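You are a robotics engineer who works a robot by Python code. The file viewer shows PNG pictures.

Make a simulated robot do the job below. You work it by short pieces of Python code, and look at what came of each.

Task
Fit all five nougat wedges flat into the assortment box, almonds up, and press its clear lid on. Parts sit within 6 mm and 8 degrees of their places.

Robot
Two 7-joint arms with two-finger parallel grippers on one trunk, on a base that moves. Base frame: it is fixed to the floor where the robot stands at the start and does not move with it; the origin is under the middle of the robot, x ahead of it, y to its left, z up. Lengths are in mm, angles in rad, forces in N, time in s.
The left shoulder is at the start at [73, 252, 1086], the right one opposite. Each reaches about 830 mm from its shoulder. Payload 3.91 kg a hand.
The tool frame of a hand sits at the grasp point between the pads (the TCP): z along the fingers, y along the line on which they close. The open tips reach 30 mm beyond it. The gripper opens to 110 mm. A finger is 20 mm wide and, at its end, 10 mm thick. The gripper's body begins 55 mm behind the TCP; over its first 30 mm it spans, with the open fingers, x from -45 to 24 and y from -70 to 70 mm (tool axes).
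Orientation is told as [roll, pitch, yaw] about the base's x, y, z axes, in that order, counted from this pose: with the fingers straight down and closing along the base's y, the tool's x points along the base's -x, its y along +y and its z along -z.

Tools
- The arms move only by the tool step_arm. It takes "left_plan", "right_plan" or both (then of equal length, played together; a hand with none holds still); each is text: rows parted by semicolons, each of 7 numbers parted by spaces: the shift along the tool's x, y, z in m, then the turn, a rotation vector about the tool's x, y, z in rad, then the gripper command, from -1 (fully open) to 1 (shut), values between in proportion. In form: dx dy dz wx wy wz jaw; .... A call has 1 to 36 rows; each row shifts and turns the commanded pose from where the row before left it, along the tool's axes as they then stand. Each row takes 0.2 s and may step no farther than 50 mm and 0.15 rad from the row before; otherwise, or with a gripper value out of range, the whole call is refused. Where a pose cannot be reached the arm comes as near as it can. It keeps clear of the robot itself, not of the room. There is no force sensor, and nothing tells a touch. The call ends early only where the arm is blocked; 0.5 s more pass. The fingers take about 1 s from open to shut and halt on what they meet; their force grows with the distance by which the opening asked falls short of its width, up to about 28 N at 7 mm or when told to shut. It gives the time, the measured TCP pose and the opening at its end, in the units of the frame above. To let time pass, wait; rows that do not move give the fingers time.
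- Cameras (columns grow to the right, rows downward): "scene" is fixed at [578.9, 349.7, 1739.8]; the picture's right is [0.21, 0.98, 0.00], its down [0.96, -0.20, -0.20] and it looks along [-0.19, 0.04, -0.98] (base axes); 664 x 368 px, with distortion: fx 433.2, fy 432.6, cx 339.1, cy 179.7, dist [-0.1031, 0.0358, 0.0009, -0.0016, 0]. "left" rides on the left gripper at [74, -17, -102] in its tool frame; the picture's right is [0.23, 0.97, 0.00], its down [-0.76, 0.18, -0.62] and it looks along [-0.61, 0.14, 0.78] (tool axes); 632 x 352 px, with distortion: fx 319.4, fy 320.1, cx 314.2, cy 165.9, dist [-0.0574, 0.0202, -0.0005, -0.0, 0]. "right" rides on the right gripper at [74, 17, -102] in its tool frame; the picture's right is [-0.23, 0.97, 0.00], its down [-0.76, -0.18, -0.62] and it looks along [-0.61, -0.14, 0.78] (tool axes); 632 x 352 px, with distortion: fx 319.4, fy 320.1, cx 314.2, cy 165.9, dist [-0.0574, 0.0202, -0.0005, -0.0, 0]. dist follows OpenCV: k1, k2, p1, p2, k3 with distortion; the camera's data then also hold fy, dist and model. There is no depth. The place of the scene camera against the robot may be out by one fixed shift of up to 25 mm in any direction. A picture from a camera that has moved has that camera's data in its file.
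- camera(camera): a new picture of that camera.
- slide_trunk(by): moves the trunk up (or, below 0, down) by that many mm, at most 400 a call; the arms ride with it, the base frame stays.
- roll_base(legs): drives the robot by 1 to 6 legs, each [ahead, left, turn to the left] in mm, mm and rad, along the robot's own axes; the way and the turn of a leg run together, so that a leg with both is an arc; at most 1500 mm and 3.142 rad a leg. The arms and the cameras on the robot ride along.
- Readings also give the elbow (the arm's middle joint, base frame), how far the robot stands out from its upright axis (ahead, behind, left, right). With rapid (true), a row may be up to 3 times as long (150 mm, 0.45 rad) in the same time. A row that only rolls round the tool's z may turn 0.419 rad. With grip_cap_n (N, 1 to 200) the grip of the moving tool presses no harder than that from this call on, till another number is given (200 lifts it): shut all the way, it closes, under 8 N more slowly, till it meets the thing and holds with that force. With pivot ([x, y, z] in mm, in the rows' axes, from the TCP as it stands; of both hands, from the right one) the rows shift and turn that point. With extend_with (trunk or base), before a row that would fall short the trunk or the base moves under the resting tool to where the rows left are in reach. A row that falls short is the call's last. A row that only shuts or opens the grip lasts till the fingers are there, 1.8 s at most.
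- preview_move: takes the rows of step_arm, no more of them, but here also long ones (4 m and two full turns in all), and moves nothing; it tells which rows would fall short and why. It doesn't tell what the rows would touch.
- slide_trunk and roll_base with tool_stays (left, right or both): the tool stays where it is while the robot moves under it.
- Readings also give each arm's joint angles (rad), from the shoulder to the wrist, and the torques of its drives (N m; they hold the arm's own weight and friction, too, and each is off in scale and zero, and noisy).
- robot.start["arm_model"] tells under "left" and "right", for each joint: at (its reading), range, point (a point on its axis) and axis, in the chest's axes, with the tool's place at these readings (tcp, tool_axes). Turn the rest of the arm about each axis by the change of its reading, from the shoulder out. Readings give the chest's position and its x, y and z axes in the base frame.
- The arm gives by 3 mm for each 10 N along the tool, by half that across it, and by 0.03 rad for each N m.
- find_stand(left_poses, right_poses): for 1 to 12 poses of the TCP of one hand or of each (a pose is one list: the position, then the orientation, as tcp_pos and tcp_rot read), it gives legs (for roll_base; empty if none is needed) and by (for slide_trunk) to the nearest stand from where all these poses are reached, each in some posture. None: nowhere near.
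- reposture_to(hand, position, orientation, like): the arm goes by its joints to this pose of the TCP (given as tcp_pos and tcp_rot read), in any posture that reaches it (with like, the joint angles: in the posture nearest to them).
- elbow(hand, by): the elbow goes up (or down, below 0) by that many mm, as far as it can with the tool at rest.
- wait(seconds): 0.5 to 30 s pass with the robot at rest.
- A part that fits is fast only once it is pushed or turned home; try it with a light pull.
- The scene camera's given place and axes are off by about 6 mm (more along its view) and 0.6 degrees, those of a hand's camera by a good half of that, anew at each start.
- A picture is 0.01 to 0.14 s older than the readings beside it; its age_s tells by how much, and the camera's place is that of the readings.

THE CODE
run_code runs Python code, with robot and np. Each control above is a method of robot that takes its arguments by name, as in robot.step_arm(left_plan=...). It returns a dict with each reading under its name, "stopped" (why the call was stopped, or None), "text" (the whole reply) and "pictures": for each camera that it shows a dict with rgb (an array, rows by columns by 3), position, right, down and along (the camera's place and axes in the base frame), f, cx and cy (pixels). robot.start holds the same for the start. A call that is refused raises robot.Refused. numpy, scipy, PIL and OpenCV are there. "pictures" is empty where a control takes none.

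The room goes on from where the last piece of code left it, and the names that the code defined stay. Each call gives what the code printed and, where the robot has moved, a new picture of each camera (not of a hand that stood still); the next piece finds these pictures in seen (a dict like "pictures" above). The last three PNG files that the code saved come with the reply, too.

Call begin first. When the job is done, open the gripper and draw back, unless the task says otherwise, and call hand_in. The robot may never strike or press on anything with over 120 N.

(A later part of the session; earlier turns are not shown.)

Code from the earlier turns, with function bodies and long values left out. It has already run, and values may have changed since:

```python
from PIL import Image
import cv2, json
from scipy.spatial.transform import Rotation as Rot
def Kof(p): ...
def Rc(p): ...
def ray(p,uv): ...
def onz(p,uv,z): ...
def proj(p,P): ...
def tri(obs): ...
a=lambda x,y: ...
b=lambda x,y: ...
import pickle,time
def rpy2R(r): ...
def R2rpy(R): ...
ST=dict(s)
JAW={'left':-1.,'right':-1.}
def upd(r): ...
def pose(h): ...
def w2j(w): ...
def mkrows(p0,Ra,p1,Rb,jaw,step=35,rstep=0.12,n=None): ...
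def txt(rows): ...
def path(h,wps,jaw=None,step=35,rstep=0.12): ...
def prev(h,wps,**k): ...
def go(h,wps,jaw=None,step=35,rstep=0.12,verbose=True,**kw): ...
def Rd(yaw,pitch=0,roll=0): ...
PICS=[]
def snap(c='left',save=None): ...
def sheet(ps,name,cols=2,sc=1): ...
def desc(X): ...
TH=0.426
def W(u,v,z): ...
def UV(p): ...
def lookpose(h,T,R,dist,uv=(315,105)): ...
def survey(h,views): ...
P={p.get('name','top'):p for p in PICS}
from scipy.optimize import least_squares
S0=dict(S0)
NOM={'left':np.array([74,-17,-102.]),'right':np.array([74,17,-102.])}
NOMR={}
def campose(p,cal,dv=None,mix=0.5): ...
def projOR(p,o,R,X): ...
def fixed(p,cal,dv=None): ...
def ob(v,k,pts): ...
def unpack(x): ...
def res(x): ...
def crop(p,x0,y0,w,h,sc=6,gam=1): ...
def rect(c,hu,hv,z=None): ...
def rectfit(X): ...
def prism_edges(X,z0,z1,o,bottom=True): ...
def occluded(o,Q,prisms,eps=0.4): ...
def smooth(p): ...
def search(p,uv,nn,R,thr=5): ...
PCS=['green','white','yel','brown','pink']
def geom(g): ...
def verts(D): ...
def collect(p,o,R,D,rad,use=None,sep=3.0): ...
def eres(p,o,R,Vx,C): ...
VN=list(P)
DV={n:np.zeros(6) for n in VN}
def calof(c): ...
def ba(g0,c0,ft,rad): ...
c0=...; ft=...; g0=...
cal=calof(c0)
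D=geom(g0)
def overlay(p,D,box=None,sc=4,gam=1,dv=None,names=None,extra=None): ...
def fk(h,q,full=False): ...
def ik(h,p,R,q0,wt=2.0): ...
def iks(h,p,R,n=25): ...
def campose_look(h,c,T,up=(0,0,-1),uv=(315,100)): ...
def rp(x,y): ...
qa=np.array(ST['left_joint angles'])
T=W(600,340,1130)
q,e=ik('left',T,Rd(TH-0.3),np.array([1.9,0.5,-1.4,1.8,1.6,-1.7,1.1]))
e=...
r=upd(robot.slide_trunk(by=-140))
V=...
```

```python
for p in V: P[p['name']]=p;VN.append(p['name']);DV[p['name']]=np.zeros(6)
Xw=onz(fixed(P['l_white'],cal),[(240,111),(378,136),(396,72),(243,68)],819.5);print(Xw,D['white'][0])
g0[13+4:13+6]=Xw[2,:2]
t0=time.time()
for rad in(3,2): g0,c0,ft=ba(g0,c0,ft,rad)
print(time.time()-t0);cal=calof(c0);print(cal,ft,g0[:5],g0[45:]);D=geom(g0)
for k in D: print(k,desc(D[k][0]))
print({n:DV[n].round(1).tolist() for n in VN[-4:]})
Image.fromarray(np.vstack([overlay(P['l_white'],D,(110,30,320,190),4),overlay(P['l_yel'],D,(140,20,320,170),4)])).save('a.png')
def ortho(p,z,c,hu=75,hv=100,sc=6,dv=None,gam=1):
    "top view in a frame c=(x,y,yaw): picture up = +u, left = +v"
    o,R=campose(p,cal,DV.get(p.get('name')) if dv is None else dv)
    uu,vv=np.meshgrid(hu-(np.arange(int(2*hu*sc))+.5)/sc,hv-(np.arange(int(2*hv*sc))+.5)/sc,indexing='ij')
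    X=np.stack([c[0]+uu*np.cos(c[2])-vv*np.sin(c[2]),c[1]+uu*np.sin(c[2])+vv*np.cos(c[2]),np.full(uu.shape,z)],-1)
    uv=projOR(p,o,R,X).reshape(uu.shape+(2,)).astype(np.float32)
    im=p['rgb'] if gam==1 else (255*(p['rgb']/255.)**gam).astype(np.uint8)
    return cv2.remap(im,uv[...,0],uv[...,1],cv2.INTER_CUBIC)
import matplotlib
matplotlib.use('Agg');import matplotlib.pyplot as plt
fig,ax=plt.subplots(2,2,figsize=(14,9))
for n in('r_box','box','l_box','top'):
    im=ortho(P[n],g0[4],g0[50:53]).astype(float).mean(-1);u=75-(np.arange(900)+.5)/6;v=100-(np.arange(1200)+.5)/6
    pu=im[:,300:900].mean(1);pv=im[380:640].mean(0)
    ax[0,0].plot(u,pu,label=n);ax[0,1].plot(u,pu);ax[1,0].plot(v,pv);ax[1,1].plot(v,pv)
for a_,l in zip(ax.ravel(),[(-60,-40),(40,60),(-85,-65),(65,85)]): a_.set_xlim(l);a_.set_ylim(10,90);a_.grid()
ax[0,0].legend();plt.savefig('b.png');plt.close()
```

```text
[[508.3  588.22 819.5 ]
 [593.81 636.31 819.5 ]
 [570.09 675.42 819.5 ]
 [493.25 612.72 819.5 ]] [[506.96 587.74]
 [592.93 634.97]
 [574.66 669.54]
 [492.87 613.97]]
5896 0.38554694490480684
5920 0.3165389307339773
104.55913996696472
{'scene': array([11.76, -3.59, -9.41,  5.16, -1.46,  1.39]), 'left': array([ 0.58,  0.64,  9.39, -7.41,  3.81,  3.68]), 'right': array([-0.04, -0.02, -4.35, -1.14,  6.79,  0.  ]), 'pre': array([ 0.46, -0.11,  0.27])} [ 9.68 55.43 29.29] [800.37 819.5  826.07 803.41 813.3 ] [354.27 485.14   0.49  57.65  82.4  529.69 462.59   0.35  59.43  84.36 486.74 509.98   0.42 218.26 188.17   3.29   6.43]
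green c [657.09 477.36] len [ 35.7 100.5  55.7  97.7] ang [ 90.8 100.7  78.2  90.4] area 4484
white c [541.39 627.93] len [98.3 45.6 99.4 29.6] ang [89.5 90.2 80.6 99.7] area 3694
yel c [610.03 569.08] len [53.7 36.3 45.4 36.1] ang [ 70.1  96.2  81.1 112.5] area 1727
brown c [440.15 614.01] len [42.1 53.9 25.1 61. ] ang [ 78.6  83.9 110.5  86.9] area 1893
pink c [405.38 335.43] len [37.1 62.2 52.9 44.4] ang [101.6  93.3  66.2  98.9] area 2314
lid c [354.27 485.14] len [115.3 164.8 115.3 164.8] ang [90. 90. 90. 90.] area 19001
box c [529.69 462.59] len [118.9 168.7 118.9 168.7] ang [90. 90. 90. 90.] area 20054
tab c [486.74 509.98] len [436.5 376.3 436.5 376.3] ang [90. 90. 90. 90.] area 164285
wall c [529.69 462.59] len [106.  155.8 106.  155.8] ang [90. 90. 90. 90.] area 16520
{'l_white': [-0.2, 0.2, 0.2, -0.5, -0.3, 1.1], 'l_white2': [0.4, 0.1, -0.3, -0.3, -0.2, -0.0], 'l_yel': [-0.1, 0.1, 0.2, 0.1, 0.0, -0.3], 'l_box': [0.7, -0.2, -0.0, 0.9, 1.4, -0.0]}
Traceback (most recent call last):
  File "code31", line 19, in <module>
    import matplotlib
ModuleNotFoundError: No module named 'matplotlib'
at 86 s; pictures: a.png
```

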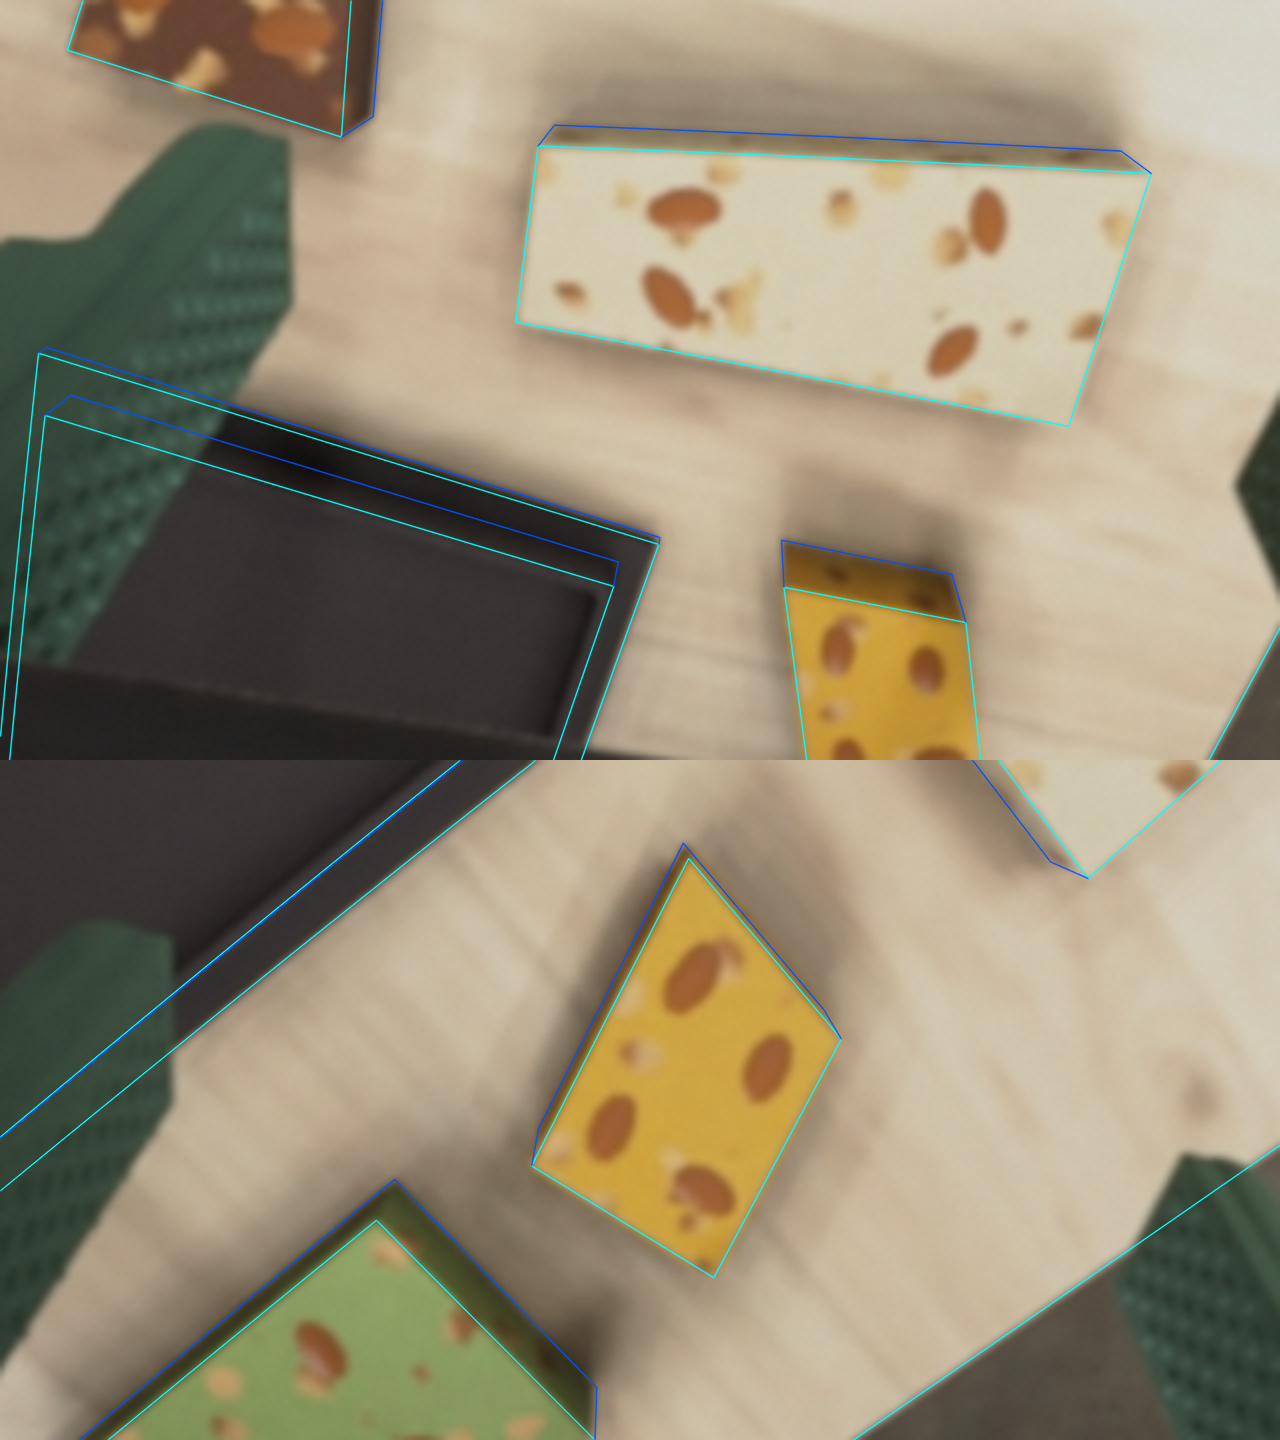

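```python
u=75-(np.arange(900)+.5)/6;v=100-(np.arange(1200)+.5)/6
def plot(curves,xl,yl,size=(640,360)):
    im=np.full((size[1],size[0],3),255,np.uint8);cols=[(255,0,0),(0,160,0),(0,0,255),(0,0,0),(200,120,0),(160,0,160)]
    fx=lambda x:(np.asarray(x)-xl[0])/(xl[1]-xl[0])*size[0];fy=lambda y:size[1]-(np.asarray(y)-yl[0])/(yl[1]-yl[0])*size[1]
    for x in range(int(xl[0]),int(xl[1])+1):
        cv2.line(im,(int(fx(x)),0),(int(fx(x)),size[1]),(225,225,225),1)
        if x%2==0: cv2.putText(im,str(x),(int(fx(x))-10,size[1]-5),0,.4,(0,0,0))
    for (x,y),c in zip(curves,cols): cv2.polylines(im,[np.c_[fx(x),fy(y)].astype(np.int32)],False,c,1,cv2.LINE_AA)
    return im
cu=[];cv_=[]
for n in('r_box','box','l_box','top'):
    im=ortho(P[n],g0[4],g0[50:53]).astype(float).mean(-1);cu.append((u,im[:,300:900].mean(1)));cv_.append((v,im[380:640].mean(0)))
Image.fromarray(np.vstack([np.hstack([plot(cu,(-60,-42),(10,90)),plot(cu,(42,60),(10,90))]),np.hstack([plot(cv_,(-85,-67),(10,90)),plot(cv_,(67,85),(10,90))])])).save('b.png')
# layout in tray frame (u,v): solution 1
SH={k:D[k][0]-D[k][0].mean(0) for k in PCS}
def R2(t): return np.array([[np.cos(t),-np.sin(t)],[np.sin(t),np.cos(t)]])
def place(k,c): return SH[k]@R2(c[2]).T+c[:2]
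HU,HV=50.5,75.4
def gaps(L):
    X={k:place(k,L[k]) for k in PCS};g={}
    def dist(k,i,k2,pts):
        A=X[k][i];e=X[k][(i+1)%4]-A;n=np.array([e[1],-e[0]])/np.linalg.norm(e);return (X[k2][pts]-A)@n
    g['g-end']=X['green'][[3,0],1]+HV;g['g-far']=HU-X['green'][[0,1],0];g['g-near']=HU+X['green'][[2,3],0]
    g['w-end']=HV-X['white'][[0,1],1];g['w-far']=HU-X['white'][[3,0],0];g['w-near']=HU+X['white'][[1,2],0]
    g['p-near']=HU+X['pink'][[3,0],0];g['b-far']=HU-X['brown'][[0,1],0];g['y-far']=HU-X['yel'][[1,2],0]
    g['g-p']=dist('green',1,'pink',[0,1]);g['g-b']=dist('green',1,'brown',[3,0]);g['w-p']=dist('white',2,'pink',[2,3]);g['w-y']=dist('white',2,'yel',[2,3])
    g['p-b']=dist('pink',1,'brown',[2,3]);g['p-y']=dist('pink',1,'yel',[3,0]);g['b-y']=dist('brown',1,'yel',[0,1])
    return g
def ang(k,i): e=SH[k][(i+1)%4]-SH[k][i];return np.arctan2(e[1],e[0])
L0={'green':[0,-51,0-ang('green',3)],'white':[0,55,np.pi-ang('white',0)],'pink':[-26,4,-np.pi/2-ang('pink',3)],'brown':[21,-16,np.pi/2-ang('brown',0)],'yel':[26,20,np.pi/2-ang('yel',1)]}
F=least_squares(lambda x:np.concatenate(list(gaps(dict(zip(PCS,x.reshape(5,3)))).values()))-1.3,np.array([L0[k] for k in PCS],float).ravel())
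LAY=dict(zip(PCS,F.x.reshape(5,3)));print(LAY);print(gaps(LAY))
im=np.full((700,1000,3),60,np.uint8);tp=lambda X:np.c_[500-X[:,1]*6,350-X[:,0]*6].astype(np.int32)
COL={'green':(150,200,100),'white':(240,235,210),'yel':(240,180,50),'brown':(130,80,60),'pink':(230,130,160)}
cv2.polylines(im,[tp(rect([0,0,0],HU,HV))],True,(255,255,255))
for k in PCS:
    cv2.fillPoly(im,[tp(place(k,LAY[k]))],COL[k])
    for i,q in enumerate(tp(place(k,LAY[k])*.85+.15*LAY[k][:2])): cv2.putText(im,'ABCD'[i],tuple(int(x) for x in q),0,.6,(0,0,0))
Image.fromarray(im).save('a.png')
```

```text
{'green': array([  0.  , -51.21,   1.17]), 'white': array([ 0.  , 55.25,  2.64]), 'yel': array([24.61, 21.63,  0.86]), 'brown': array([ 20.62, -14.18,   1.19]), 'pink': array([-26.8 ,   5.22,  -0.09])}
{'g-end': array([1.28, 1.39]), 'g-far': array([1.66, 1.22]), 'g-near': array([1.21, 1.68]), 'w-end': array([1.34, 1.33]), 'w-far': array([1.51, 1.27]), 'w-near': array([1.46, 1.33]), 'p-near': array([1.36, 1.71]), 'b-far': array([1.52, 1.54]), 'y-far': array([1.34, 1.29]), 'g-p': array([1.19, 1.33]), 'g-b': array([1.38, 1.37]), 'w-p': array([1.28, 1.36]), 'w-y': array([1.5 , 1.13]), 'p-b': array([1.53, 1.51]), 'p-y': array([1.11, 1.52]), 'b-y': array([1.29, 1.35])}
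at 86 s; pictures: b.png, a.png
```

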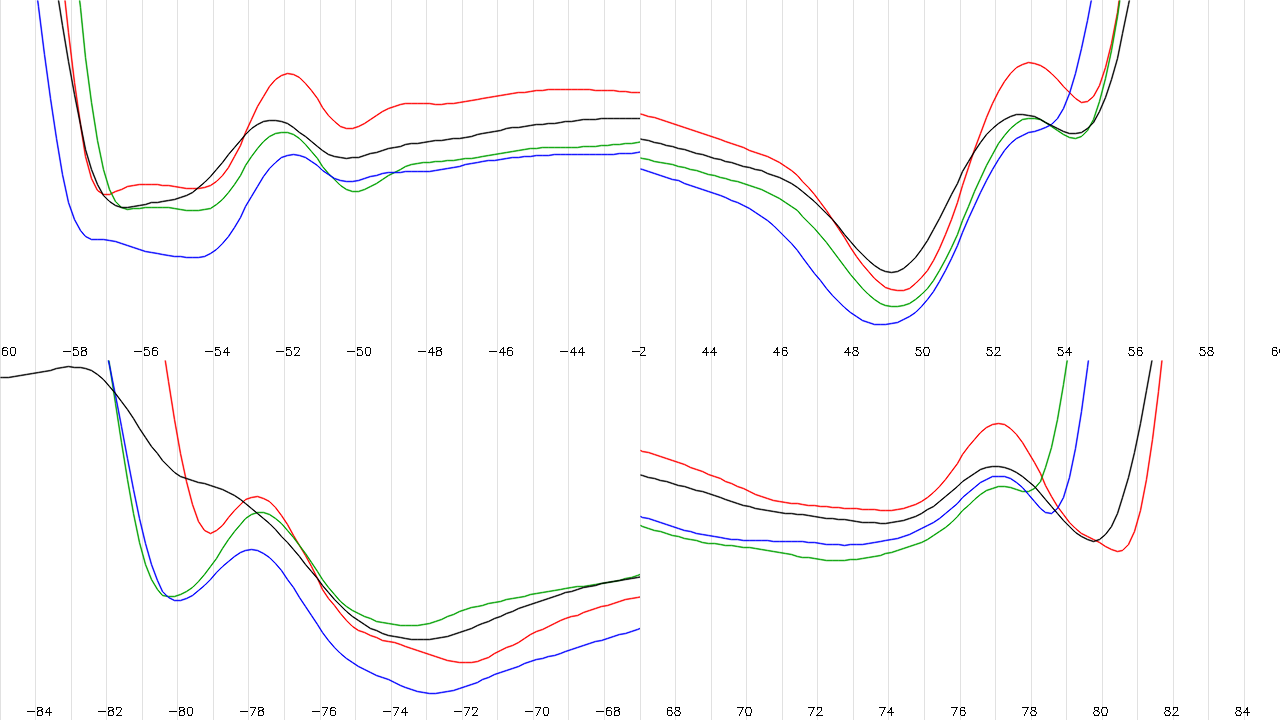

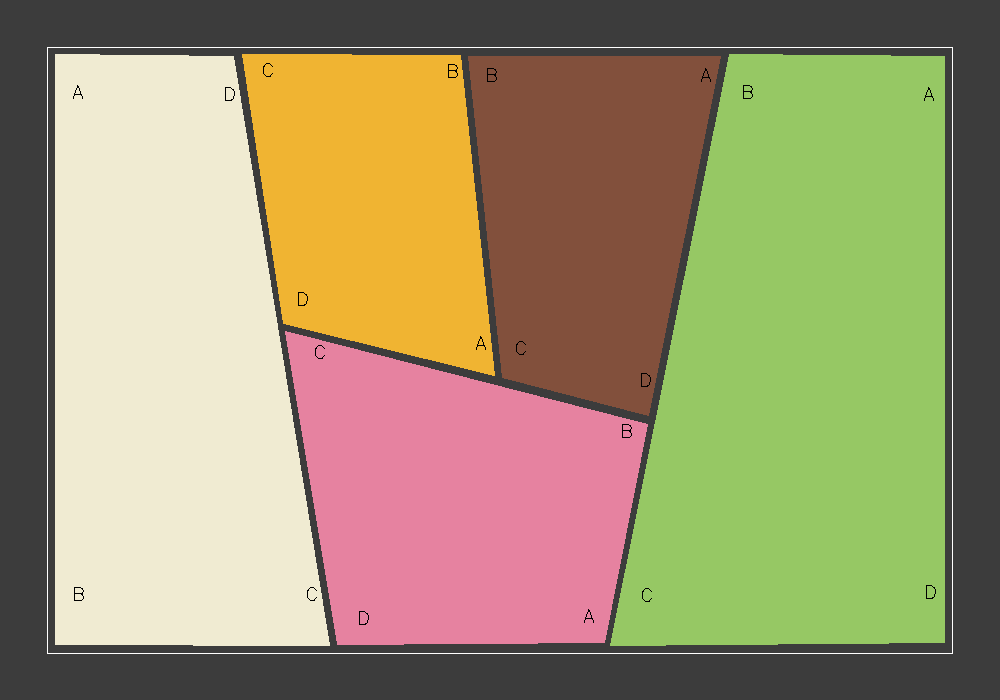

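```python
HU,HV=51.0,76.0
F=least_squares(lambda x:np.concatenate(list(gaps(dict(zip(PCS,x.reshape(5,3)))).values()))-1.7,np.array([LAY[k] for k in PCS],float).ravel())
LAY=dict(zip(PCS,F.x.reshape(5,3)));print(LAY,np.concatenate(list(gaps(LAY).values())))
POSE={k:np.r_[D[k][0].mean(0),0.] for k in PCS};BOX=g0[50:53].copy();LID=g0[45:48].copy()
ZT,HP,ZF,ZW=800.4,19.1,803.4,813.3
def comp(a,b): return np.r_[a[:2]+R2(a[2])@b[:2],a[2]+b[2]]
def inv(a): return np.r_[-R2(-a[2])@a[:2],-a[2]]
def wrap(t): return (t+np.pi)%(2*np.pi)-np.pi
def cen(X):
    c=X[:,0]*np.roll(X[:,1],-1)-X[:,1]*np.roll(X[:,0],-1);return ((X+np.roll(X,-1,0))*c[:,None]).sum(0)/(3*c.sum())
def grasp(k,i,off=0):
    X=SH[k];e1=X[(i+1)%4]-X[i];e2=X[(i+2)%4]-X[(i+3)%4];d=e1/np.linalg.norm(e1)+e2/np.linalg.norm(e2);d/=np.linalg.norm(d);n=np.array([-d[1],d[0]])
    c=cen(X)+off*d
    def hit(A,e,c): return np.linalg.solve(np.c_[n,-e],A-c)
    t1,s1=hit(X[i],e1,c);t2,s2=hit(X[(i+3)%4],e2,c)
    wmax=max(abs(hit(X[i],e1,c+q*d)[0]-hit(X[(i+3)%4],e2,c+q*d)[0]) for q in(-10,10))
    print(k,'w',round(abs(t1-t2),1),'wmax',round(wmax,1),'along',round(s1*np.linalg.norm(e1),1),'/',round(np.linalg.norm(e1),1),round(s2*np.linalg.norm(e2),1),'/',round(np.linalg.norm(e2),1))
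    return np.r_[c+n*(t1+t2)/2,np.arctan2(d[1],d[0])],wmax
GR={'yel':grasp('yel',0),'brown':grasp('brown',0),'pink':grasp('pink',0,-3),'white':grasp('white',1,-1.5),'green':grasp('green',0,-1)}
im=np.full((1000,1000,3),200,np.uint8);tp=lambda X:np.c_[500-(UV(X)[:,1]-250)*2.6,500-(UV(X)[:,0]-640)*2.6].astype(np.int32)
cv2.fillPoly(im,[tp(D['box'][0])],(60,60,60));cv2.polylines(im,[tp(D['lid'][0]),tp(rect(BOX,HU,HV))],True,(200,0,60))
for k in PCS:
    for c in(POSE[k],comp(BOX,LAY[k])): cv2.fillPoly(im,[tp(place(k,c))],COL[k])
for k in PCS:
    for c,ex in((POSE[k],7),(comp(BOX,LAY[k]),3)):
        g=comp(c,GR[k][0]);print(k,g[:2],wrap(g[2]).round(2),wrap(g[2]+np.pi).round(2))
        for sg in(-1,1): cv2.polylines(im,[tp(rect(comp(g,np.array([0,sg*(GR[k][1]/2+5+ex),0])),10,5))],True,(0,0,255))
Image.fromarray(im).save('a.png')
```

```text
{'green': array([ -0.01, -51.59,   1.17]), 'white': array([-0.01, 55.63,  2.64]), 'yel': array([24.79, 21.76,  0.86]), 'brown': array([ 20.79, -14.33,   1.19]), 'pink': array([-26.98,   5.23,  -0.09])} [1.5  1.61 2.17 1.74 1.69 2.16 1.56 1.55 2.03 1.78 1.95 1.82 1.67 2.04 1.85 1.87 1.67 1.61 1.54 1.69 1.65 1.63 1.6  1.7  1.79 1.42 1.91 1.88 1.44
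 1.84 1.56 1.62]
yel w 34.8 wmax 35.3 along 31.5 / 53.7 18.4 / 45.4
brown w 56.7 wmax 59.2 along 18.8 / 42.1 14.4 / 25.1
pink w 51.8 wmax 55.4 along 20.2 / 37.1 21.3 / 52.9
white w 98.2 wmax 98.2 along 17.3 / 45.6 17.9 / 29.6
green w 98.1 wmax 98.3 along 22.1 / 35.7 22.4 / 55.7
green [656.55 477.07] 0.4 -2.74
green [547.81 413.63] 1.92 -1.22
white [541.97 626.87] 2.07 -1.07
white [509.99 515.91] -1.22 1.92
yel [610.07 568.92] -0.73 2.41
yel [545.58 491.56] 0.48 -2.66
brown [440.   613.72] 0.26 -2.89
brown [554.45 456.2 ] 1.8 -1.34
pink [403.69 334.71] 0.07 -3.07
pink [501.14 457.01] 0.34 -2.8
at 86 s; pictures: a.png
```

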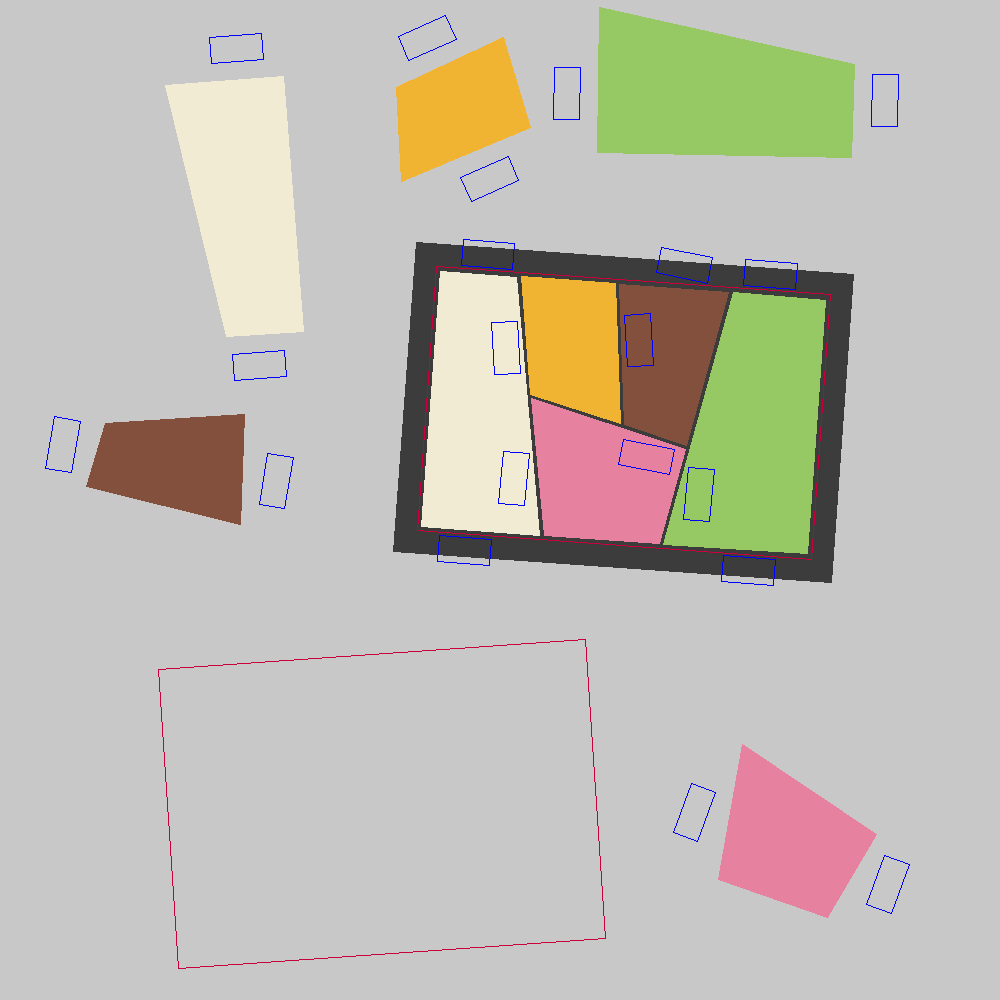

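```python
BODY={}
for h,poly in (('left',[(0,168),(28,164),(66,180),(70,186),(455,243),(552,250),(575,256),(632,345),(632,352),(0,352)]),('right',[(40,325),(70,270),(85,243),(120,240),(186,236),(472,187),(560,172),(574,172),(596,200),(592,235),(604,262),(632,290),(632,352),(30,352)])):
    m=np.zeros((352,632),np.uint8);cv2.fillPoly(m,[np.array(poly,np.int32)],1);BODY[h]=m
def handmask(p,w):
    h=p['cam'];m=BODY[h].copy();c=cal[h];o=NOM[h]+NOMR[h]@c[:3];R=NOMR[h]@Rot.from_rotvec(c[3:]/1000).as_matrix()
    for sg in(-1,1):
        for hx,t,z0,z1 in((10.5,11,-45,30),(11,19,-45,2),(18,26,-56,-42)):
            X=np.array([[x,sg*(w/2+y),z] for x in(-hx,hx) for y in(0,t) for z in(z0,z1)])
            cv2.fillConvexPoly(m,cv2.convexHull(projOR(p,o,R,X).round().astype(np.int32)),1)
    return cv2.dilate(m,np.ones((7,7),np.uint8))>0
def shot(h,wait=0.5):
    if wait: upd(robot.wait(seconds=wait))
    p=snap(h);p['name']='v%d'%len(PICS)
    if h!='scene': p['w']=ST[h+'_grip_width'];p['mask']=handmask(p,p['w'])
    return p
ZB={k:ZT for k in PCS};ZB['lid']=ZT
def model(ps,zb):
    M={}
    for k,c in ps.items():
        if k in PCS: M[k]=(place(k,c),zb[k],zb[k]+HP)
        elif k=='box': M[k]=(rect(c,*g0[53:55]),ZT,ZF);M['wall']=(rect(c,g0[53]-g0[61],g0[54]-g0[61]),ZF,ZW)
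        elif k=='lid': M[k]=(rect(c,*g0[48:50]),zb[k]+g0[2]-ZT-g0[60],zb[k]+g0[2]-ZT)
    return M
def fitview(p,ps,zb,held=None,rads=(6,3,2),sig=None,show=None,gam=0.7):
    "ps: world poses (initial). returns fitted poses; camera height and tilt are refined"
    ks=list(ps);x=np.r_[np.concatenate([ps[k] for k in ks]),np.zeros(4)];x00=x.copy()
    sg=np.r_[np.concatenate([np.array([1,1,1/40])*(sig or {}).get(k,4) for k in ks]),0.7,1.5,1.5,0.7]
    o0,R0_=campose(p,cal)
    def cam(x):
        Z=Rot.from_rotvec([x[-3]/1000,x[-2]/1000,0]).as_matrix();tp_=p.get('tp',o0)
        return tp_+Z@(o0-tp_)+[0,0,x[-4]],Z@R0_
    def md(x):
        z=dict(zb)
        if held: z[held]=zb[held]+x[-4]+x[-1]
        return model({k:x[3*i:3*i+3] for i,k in enumerate(ks)},z)
    for rad in rads:
        C=collect(p,*cam(x),md(x),rad,use=ks+['wall'])
        def r(x):
            e=eres(p,*cam(x),verts(md(x)),C)/0.7;return np.r_[np.sign(e)*np.sqrt(np.log1p(e*e))*0.7,(x-x00)/sg]
        F=least_squares(r,x,x_scale=sg,max_nfev=25);x=F.x
    sd=np.sqrt(np.diag(np.linalg.inv(F.jac.T@F.jac)));M=md(x);names=list(M)
    e=eres(p,*cam(x),verts(M),C);out={k:x[3*i:3*i+3] for i,k in enumerate(ks)}
    for i,k in enumerate(ks):
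        m=(C[:,0]//8==names.index(k));print('  %s n=%d rms=%.2f d=%s %.1fdeg sd=%s'%(k,m.sum(),np.sqrt(np.mean(e[m]**2)) if m.any() else 0,(out[k]-ps[k])[:2],np.degrees(out[k][2]-ps[k][2]),sd[3*i:3*i+2]))
    print('  cam dz,tilt,held dz',x[-4:])
    o,R=cam(x);q=dict(p);q.update(position=o,right=R[:,0],down=R[:,1],along=R[:,2],cam='none',name=None);q.pop('tp',None);cal['none']=np.zeros(6);p['fit']=q;p['x']=x[-4:];p['M']=M
    if show:
        im=overlay(q,M,(60,0,520,250),3,gam,extra=[rect(out['box'],HU,HV,ZW)] if 'box' in out else None)
        Image.fromarray(im).save(show)
    return out
_col=collect
def collect(p,o,R,D,rad,use=None,sep=3.0): return _col(p,o,R,D,rad,use,sep)
def tool2(p):
    o,R=campose(p,cal);h=p['cam'];c=cal[h];ot=NOM[h]+NOMR[h]@c[:3];Rt=NOMR[h]@Rot.from_rotvec(c[3:]/1000).as_matrix()
    Q=R@Rt.T;return o-Q@ot,Q
def rel(h,d=(0,0,0),dyaw=0,jaw=None,step=10,tilt=(0,0),n=None,**kw):
    "shift the commanded pose by d (base axes) and turn about the vertical"
    p,R=pose(h)
    if jaw is not None: JAW[h]=jaw
    rows=mkrows(p,R,p+np.array(d,float),Rot.from_rotvec([tilt[0],tilt[1],dyaw]).as_matrix()@R,JAW[h],step,0.1,n)
    r=upd(robot.step_arm(**{h+'_plan':txt(rows)},**kw))
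    if r['stopped']: print('STOPPED',r['stopped'])
    print(h,ST[h+'_tcp_pos'],ST[h+'_tcp_rot'],'w',ST[h+'_grip_width']);return r
def grip(h,w,cap=None):
    JAW[h]=1. if w is None else w2j(w)
    r=upd(robot.step_arm(**{h+'_plan':'0 0 0 0 0 0 %f'%JAW[h]},**({'grip_cap_n':cap} if cap else {})));print('grip',ST[h+'_grip_width'],r['stopped'])
TIP=29.4
k='yel';h='left';g=comp(POSE[k],GR[k][0]);yaw=wrap(g[2])
wps=[(np.r_[g[:2],900],Rd(yaw)),(np.r_[g[:2],862],None)];print(prev(h,wps))
go(h,wps,jaw=w2j(56),step=25)
p=shot(h);o=fitview(p,{'yel':POSE['yel'],'green':POSE['green'],'white':POSE['white']},ZB,show='a.png');print(tool2(p)[0],R2rpy(tool2(p)[1])*1000,ST['left_joint angles'])
```

```text
every row is in reach
left at [607.9 571.5 862.3] [-0.002, 0.0, -0.722] err [-2.17  2.58  0.3 ]  w 55.8 t 88.9
  yel n=94 rms=0.29 d=[ 0.31 -0.37] -0.2deg sd=[0.18 0.13]
  green n=45 rms=0.28 d=[-0.59 -0.63] -0.4deg sd=[0.66 0.3 ]
  white n=0 rms=0.00 d=[0. 0.] -0.0deg sd=[4. 4.]
  cam dz,tilt,held dz [-0.16 -0.11 -0.1   0.  ]
[608.15 572.04 862.91] [  -2.18   -1.04 -721.66] [2.032, 0.204, -1.587, 0.986, 1.536, -1.511, -0.361]
at 89 s; pictures: scene, left, a.png
```

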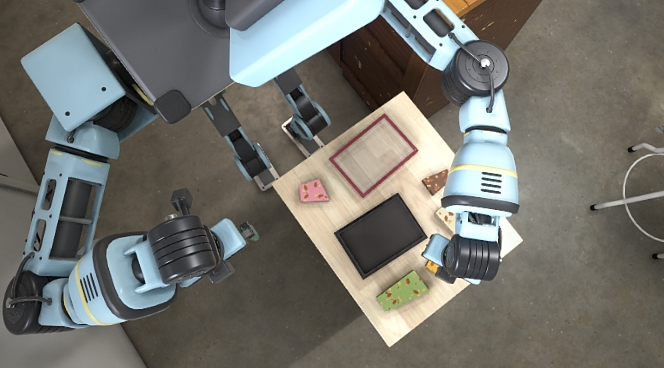

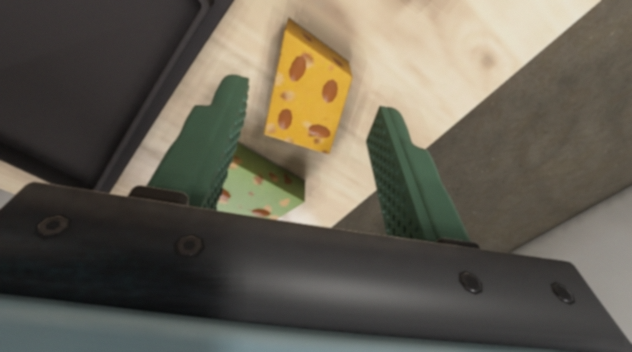

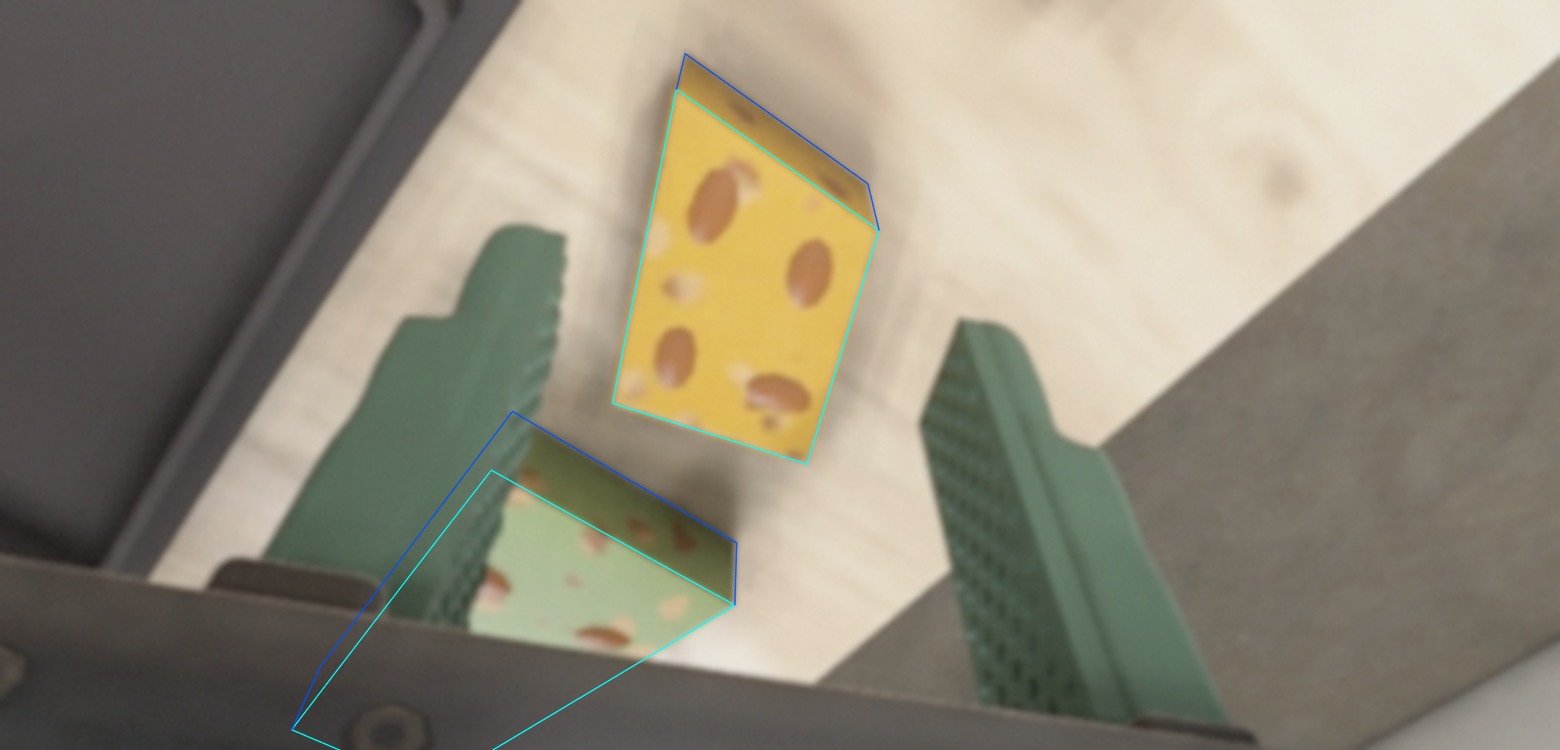

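```python
def align_down(h,k,p,o,ztip,flip=False):
    g=comp(o[k],GR[k][0]);tp_,Q=tool2(p);r=R2rpy(Q)
    dy=wrap(g[2]+(np.pi if flip else 0)-r[2]);assert abs(dy)<0.2
    Rt=Rd(r[2]+dy);rv=Rot.from_matrix(Rt@Q.T).as_rotvec()
    rel(h,np.r_[g[:2]-tp_[:2],0],rv[2],tilt=rv[:2])
    rel(h,[0,0,ztip+TIP-(tp_[2]+p['x'][0]*0.5)],step=10)
align_down(h,k,p,o,808)
pb=shot(h,0);ob_=fitview(pb,{k:o[k]},ZB);print(tool2(pb)[0])
grip(h,None,14)
pg=shot(h);og=fitview(pg,{k:o[k]},ZB,show='a.png');print(tool2(pg)[0])
```

```text
left [611.6, 568.1, 863.2] [-0.001, 0.0, -0.736] w 55.8
left [611.1, 567.2, 835.8] [-0.001, 0.0, -0.738] w 55.8
  yel n=114 rms=0.45 d=[-0.53 -0.44] 0.1deg sd=[0.14 0.1 ]
  cam dz,tilt,held dz [ 0.63 -0.04 -0.17  0.  ]
[611.   566.2  835.91]
grip 35.1 None
  yel n=76 rms=0.42 d=[-1.   -1.22] -0.4deg sd=[0.19 0.12]
  cam dz,tilt,held dz [-0.18 -0.17 -0.16  0.  ]
[610.89 565.97 836.88]
at 93 s; pictures: scene, left, a.png
```

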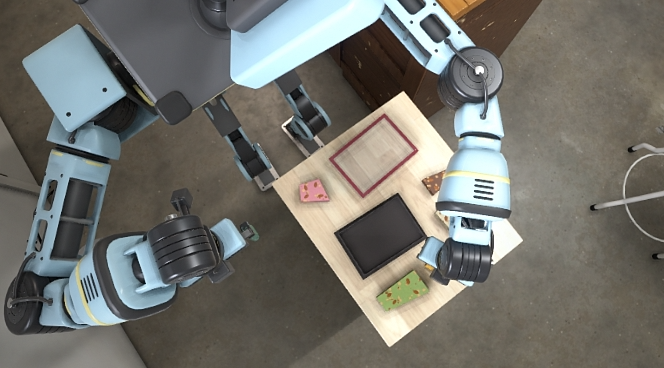

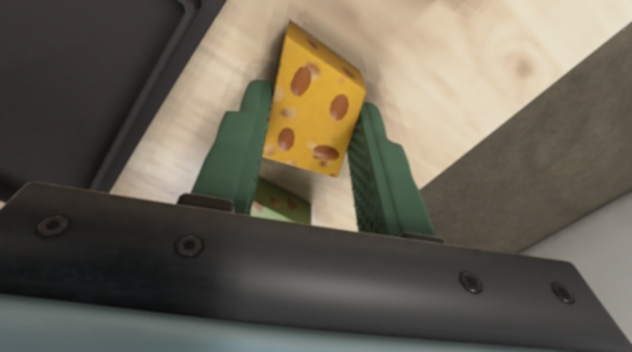

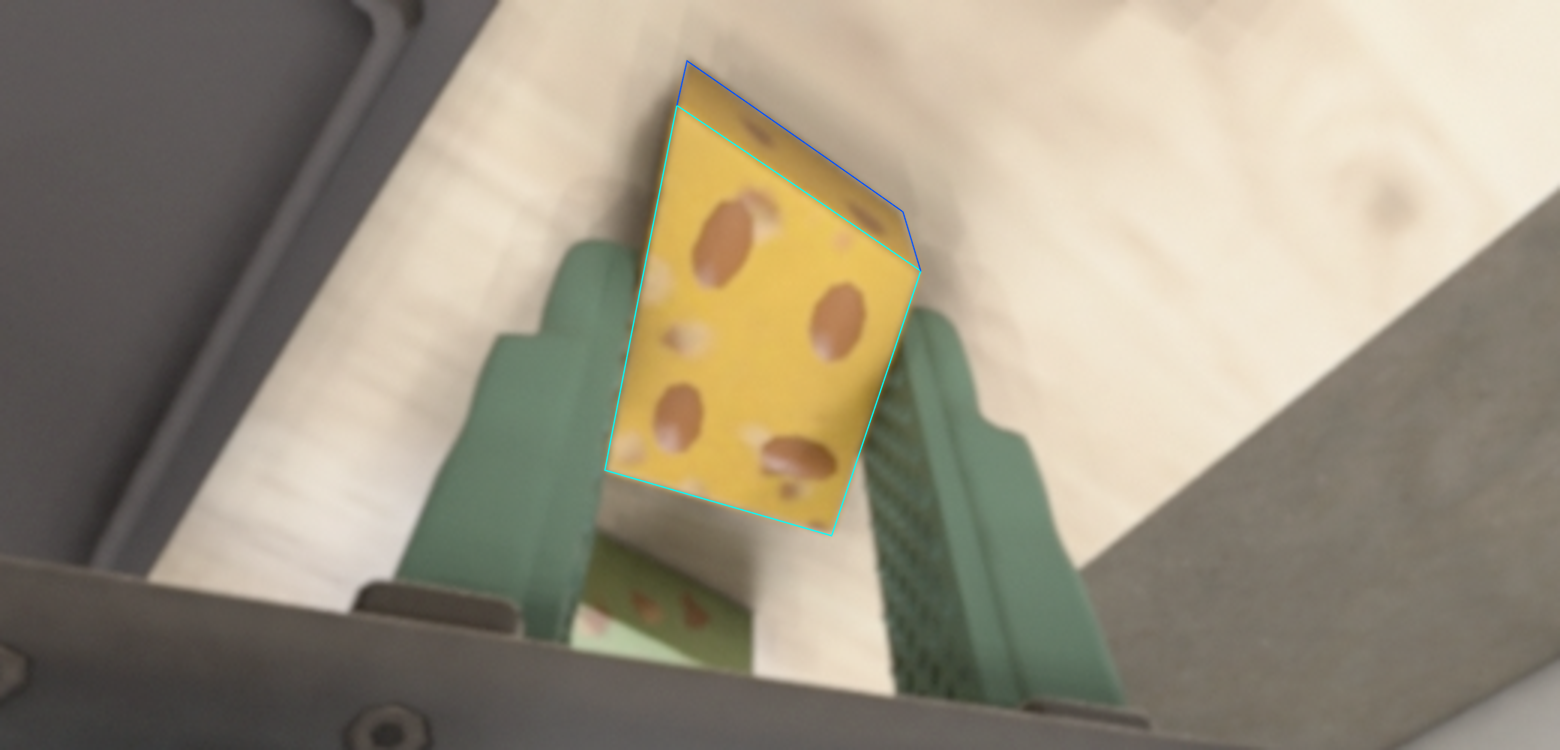

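```python
def t2d(p):
    tp_,Q=tool2(p);return np.r_[tp_[:2],R2rpy(Q)[2]],tp_[2]
def setheld(k,p,o):
    global IH,DZH
    t,z=t2d(p);IH=comp(inv(t),o[k]);DZH=z+p['x'][0]-ZT;print('in hand',IH,DZH)
INBOX={}
def target(k): return comp(BOX,LAY[k]+BIAS.get(k,0))
BIAS={}
def carry(h,k,zb=826,via=None,yaws=None):
    t=comp(target(k),inv(IH));p0,_=pose(h)
    rel(h,[0,0,15],step=8)
    wps=[(np.r_[p0[:2],ZT+DZH+55],None)]
    if yaws is None: yaws=[]
    for i,y in enumerate(yaws): wps.append((np.r_[p0[:2]+(t[:2]-p0[:2])*(i+1)/(len(yaws)+1),ZT+DZH+55],Rd(y)))
    wps+=[(np.r_[t[:2],ZT+DZH+55],Rd(t[2])),(np.r_[t[:2],zb+DZH],Rd(t[2]))]
    tx=prev(h,wps);print(tx)
    if 'every row' in tx: go(h,wps,step=20,rstep=0.1)
def look(h,k,show='a.png',wait=0.4,rads=(6,3,2)):
    global BOX
    p=shot(h,wait);t,z=t2d(p);ps={k:comp(t,IH),'box':BOX};zb={k:z-DZH}
    for kk,c in INBOX.items(): ps[kk]=comp(BOX,c);zb[kk]=ZF
    o=fitview(p,ps,zb,held=k,show=show,sig={k:2,'box':2},rads=rads)
    L={kk:comp(inv(o['box']),o[kk]) for kk in o if kk!='box'}
    e=L[k]-(LAY[k]+BIAS.get(k,0));e[2]=wrap(e[2]);zz=zb[k]+p['x'][0]+p['x'][3]
    print('ERR in tray frame',e[:2],'%.2f deg'%np.degrees(e[2]),'bottom z %.1f'%zz,'tilt mrad',R2rpy(tool2(p)[1])[:2]*1000)
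    LL=dict(LAY);LL.update(L);print({a_:b_.round(1).tolist() for a_,b_ in gaps(LL).items() if k[0] in a_.split('-')})
    return dict(p=p,o=o,e=e,z=zz,L=L,t=t)
def correct(h,k,m,z=None,level=True,gain=1.):
    o=m['o'];tg=comp(o['box'],LAY[k]+BIAS.get(k,0));t=comp(tg,comp(inv(o[k]),m['t']));d=(t-m['t']);d[2]=wrap(d[2]);d*=gain
    Q=tool2(m['p'])[1];rv=Rot.from_matrix(Rd(m['t'][2])@Q.T).as_rotvec()*(0.7 if level else 0)
    print('corr',d[:2],np.degrees(d[2]).round(2))
    rel(h,[d[0],d[1],0 if z is None else z-m['z']],d[2],tilt=rv[:2],step=5)
setheld(k,pg,og);carry(h,k);m=look(h,k)
```

```text
in hand [-2.17  0.08  0.73] 36.294055595731265
left [611.5, 567.4, 852.3] [-0.001, 0.0, -0.736] w 35.1
every row is in reach
left at [546.2 494.7 861.3] [-0.003, -0.006, 0.484] err [-1.17  2.16 -0.99] 0.0072 w 0.2 t 97.7
Traceback (most recent call last):
  File "code36", line 34, in <module>
    setheld(k,pg,og);carry(h,k);m=look(h,k)
                                  ~~~~^^^^^
  File "code36", line 21, in look
    p=shot(h,wait);t,z=t2d(p);ps={k:comp(t,IH),'box':BOX};zb={k:z-DZH}
  File "code34", line 13, in shot
    if wait: upd(robot.wait(seconds=wait))
                 ~~~~~~~~~~^^^^^^^^^^^^^^
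Refused: 0.4 is not a number from 0.5 to 30
at 98 s; pictures: scene, left
```

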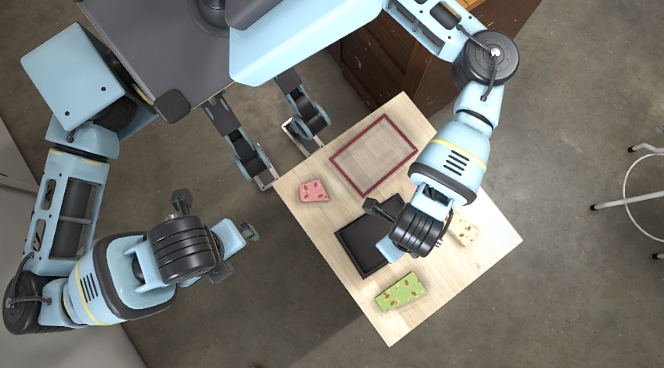

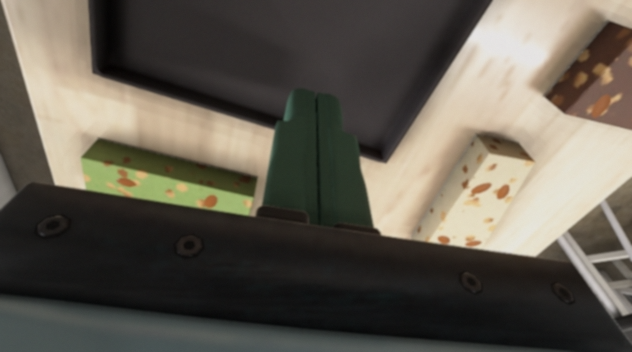

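```python
go(h,[(np.r_[546,494,930],None),(W(640,380,980),Rd(TH-0.6))],jaw=-1)
p=shot(h);Image.fromarray(crop(p,0,0,632,260,2)).save('b.png')
ps=snap('scene');Image.fromarray(np.hstack([crop(S0,300,150,200,210,4),crop(ps,300,150,200,210,4)])).save('a.png')
```

```text
left at [426.  608.  980.9] [0.0, 0.0, -0.173] err [ 0.23 -2.51  0.9 ] 0.001 w 110.0 t 99.7
at 100 s; pictures: scene, left, b.png, a.png
```

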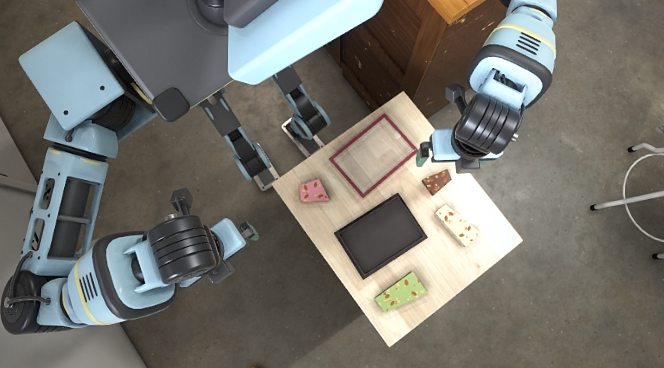

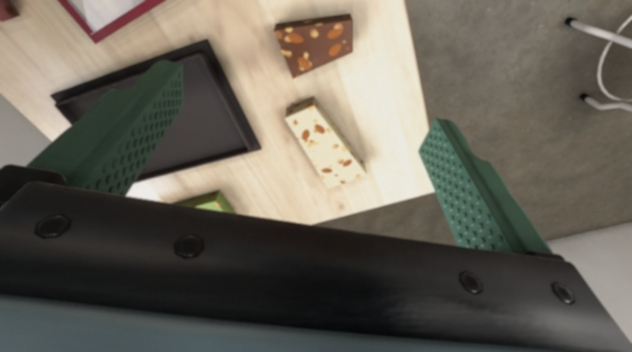

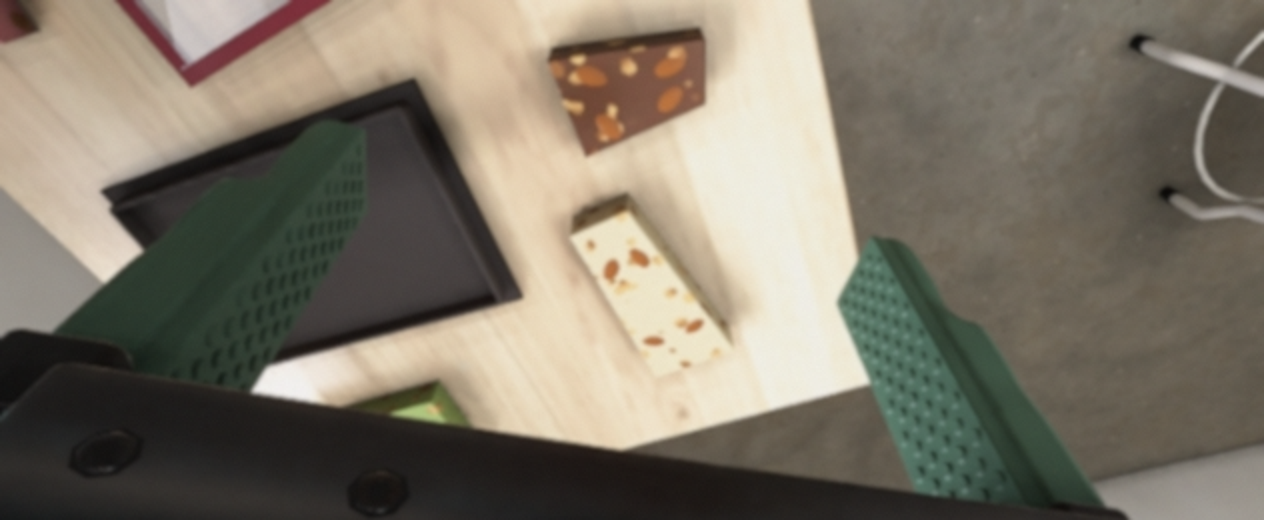

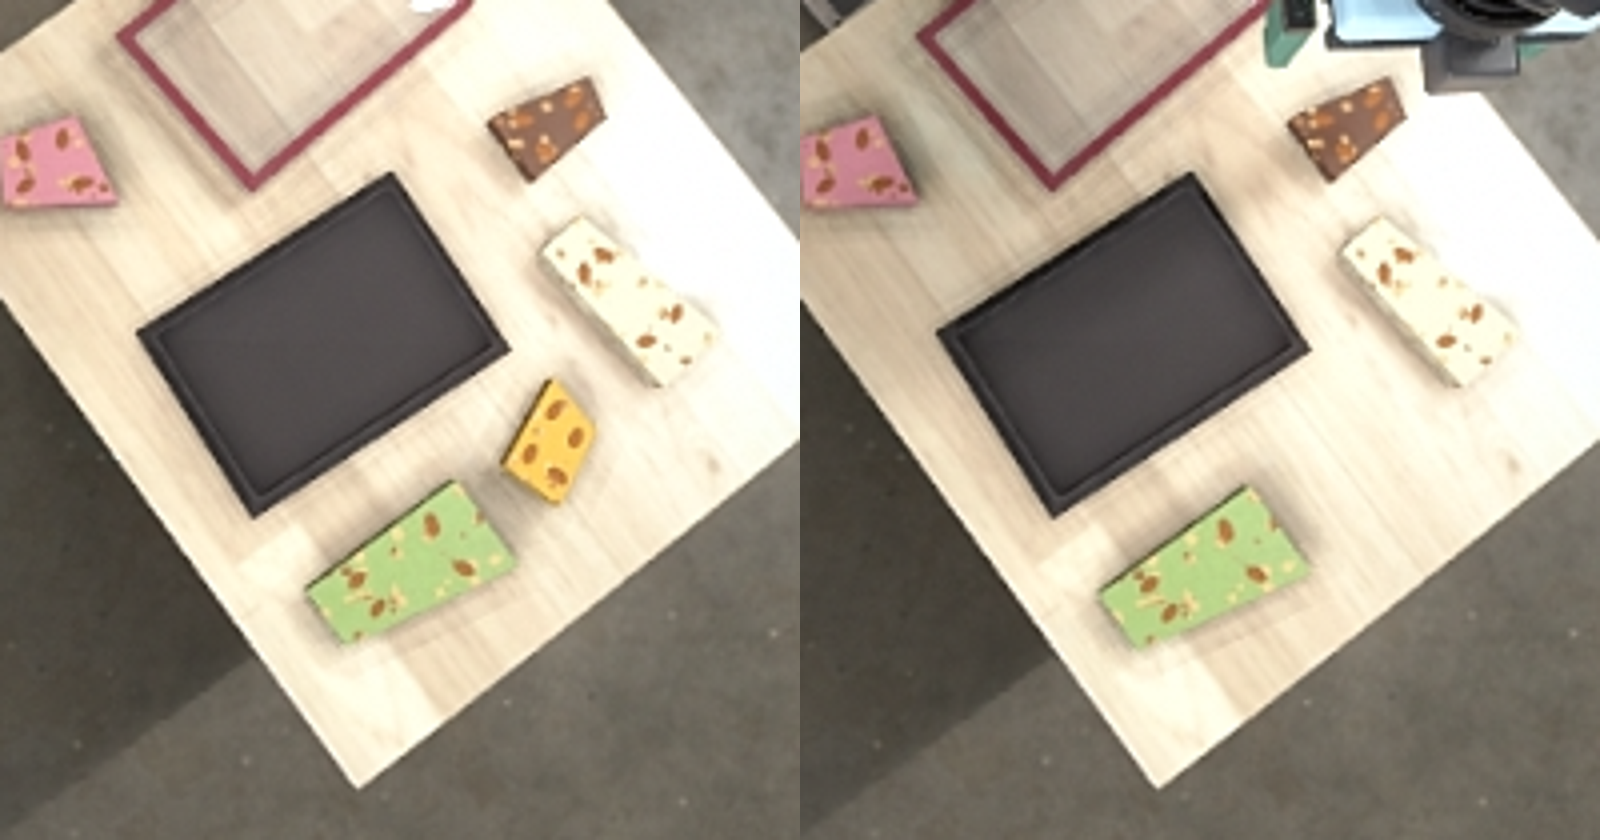

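```python
wps=[(W(720,330,1000),Rd(TH-1.8)),(W(780,300,1000),Rd(TH-np.pi+0.05,0.3)),(W(900,280,980),Rd(TH-np.pi+0.05,0.75))]
tx=prev(h,wps);print(tx)
if 'every row' in tx:
    go(h,wps);p=shot(h);Image.fromarray(crop(p,0,0,632,260,2)).save('b.png');print(UV(p['position']),ST['left_joint angles'])
```

```text
every row is in reach
left at [702.8 625.7 979.9] [0.0, 0.741, -2.672] err [-1.06 -1.18 -0.1 ] 0.011 w 110.0 t 106.0
[ 883.4   295.35 1104.9 ] [2.147, 0.278, -1.602, 1.145, 1.0, -1.152, -2.091]
at 106 s; pictures: scene, left, b.png
```

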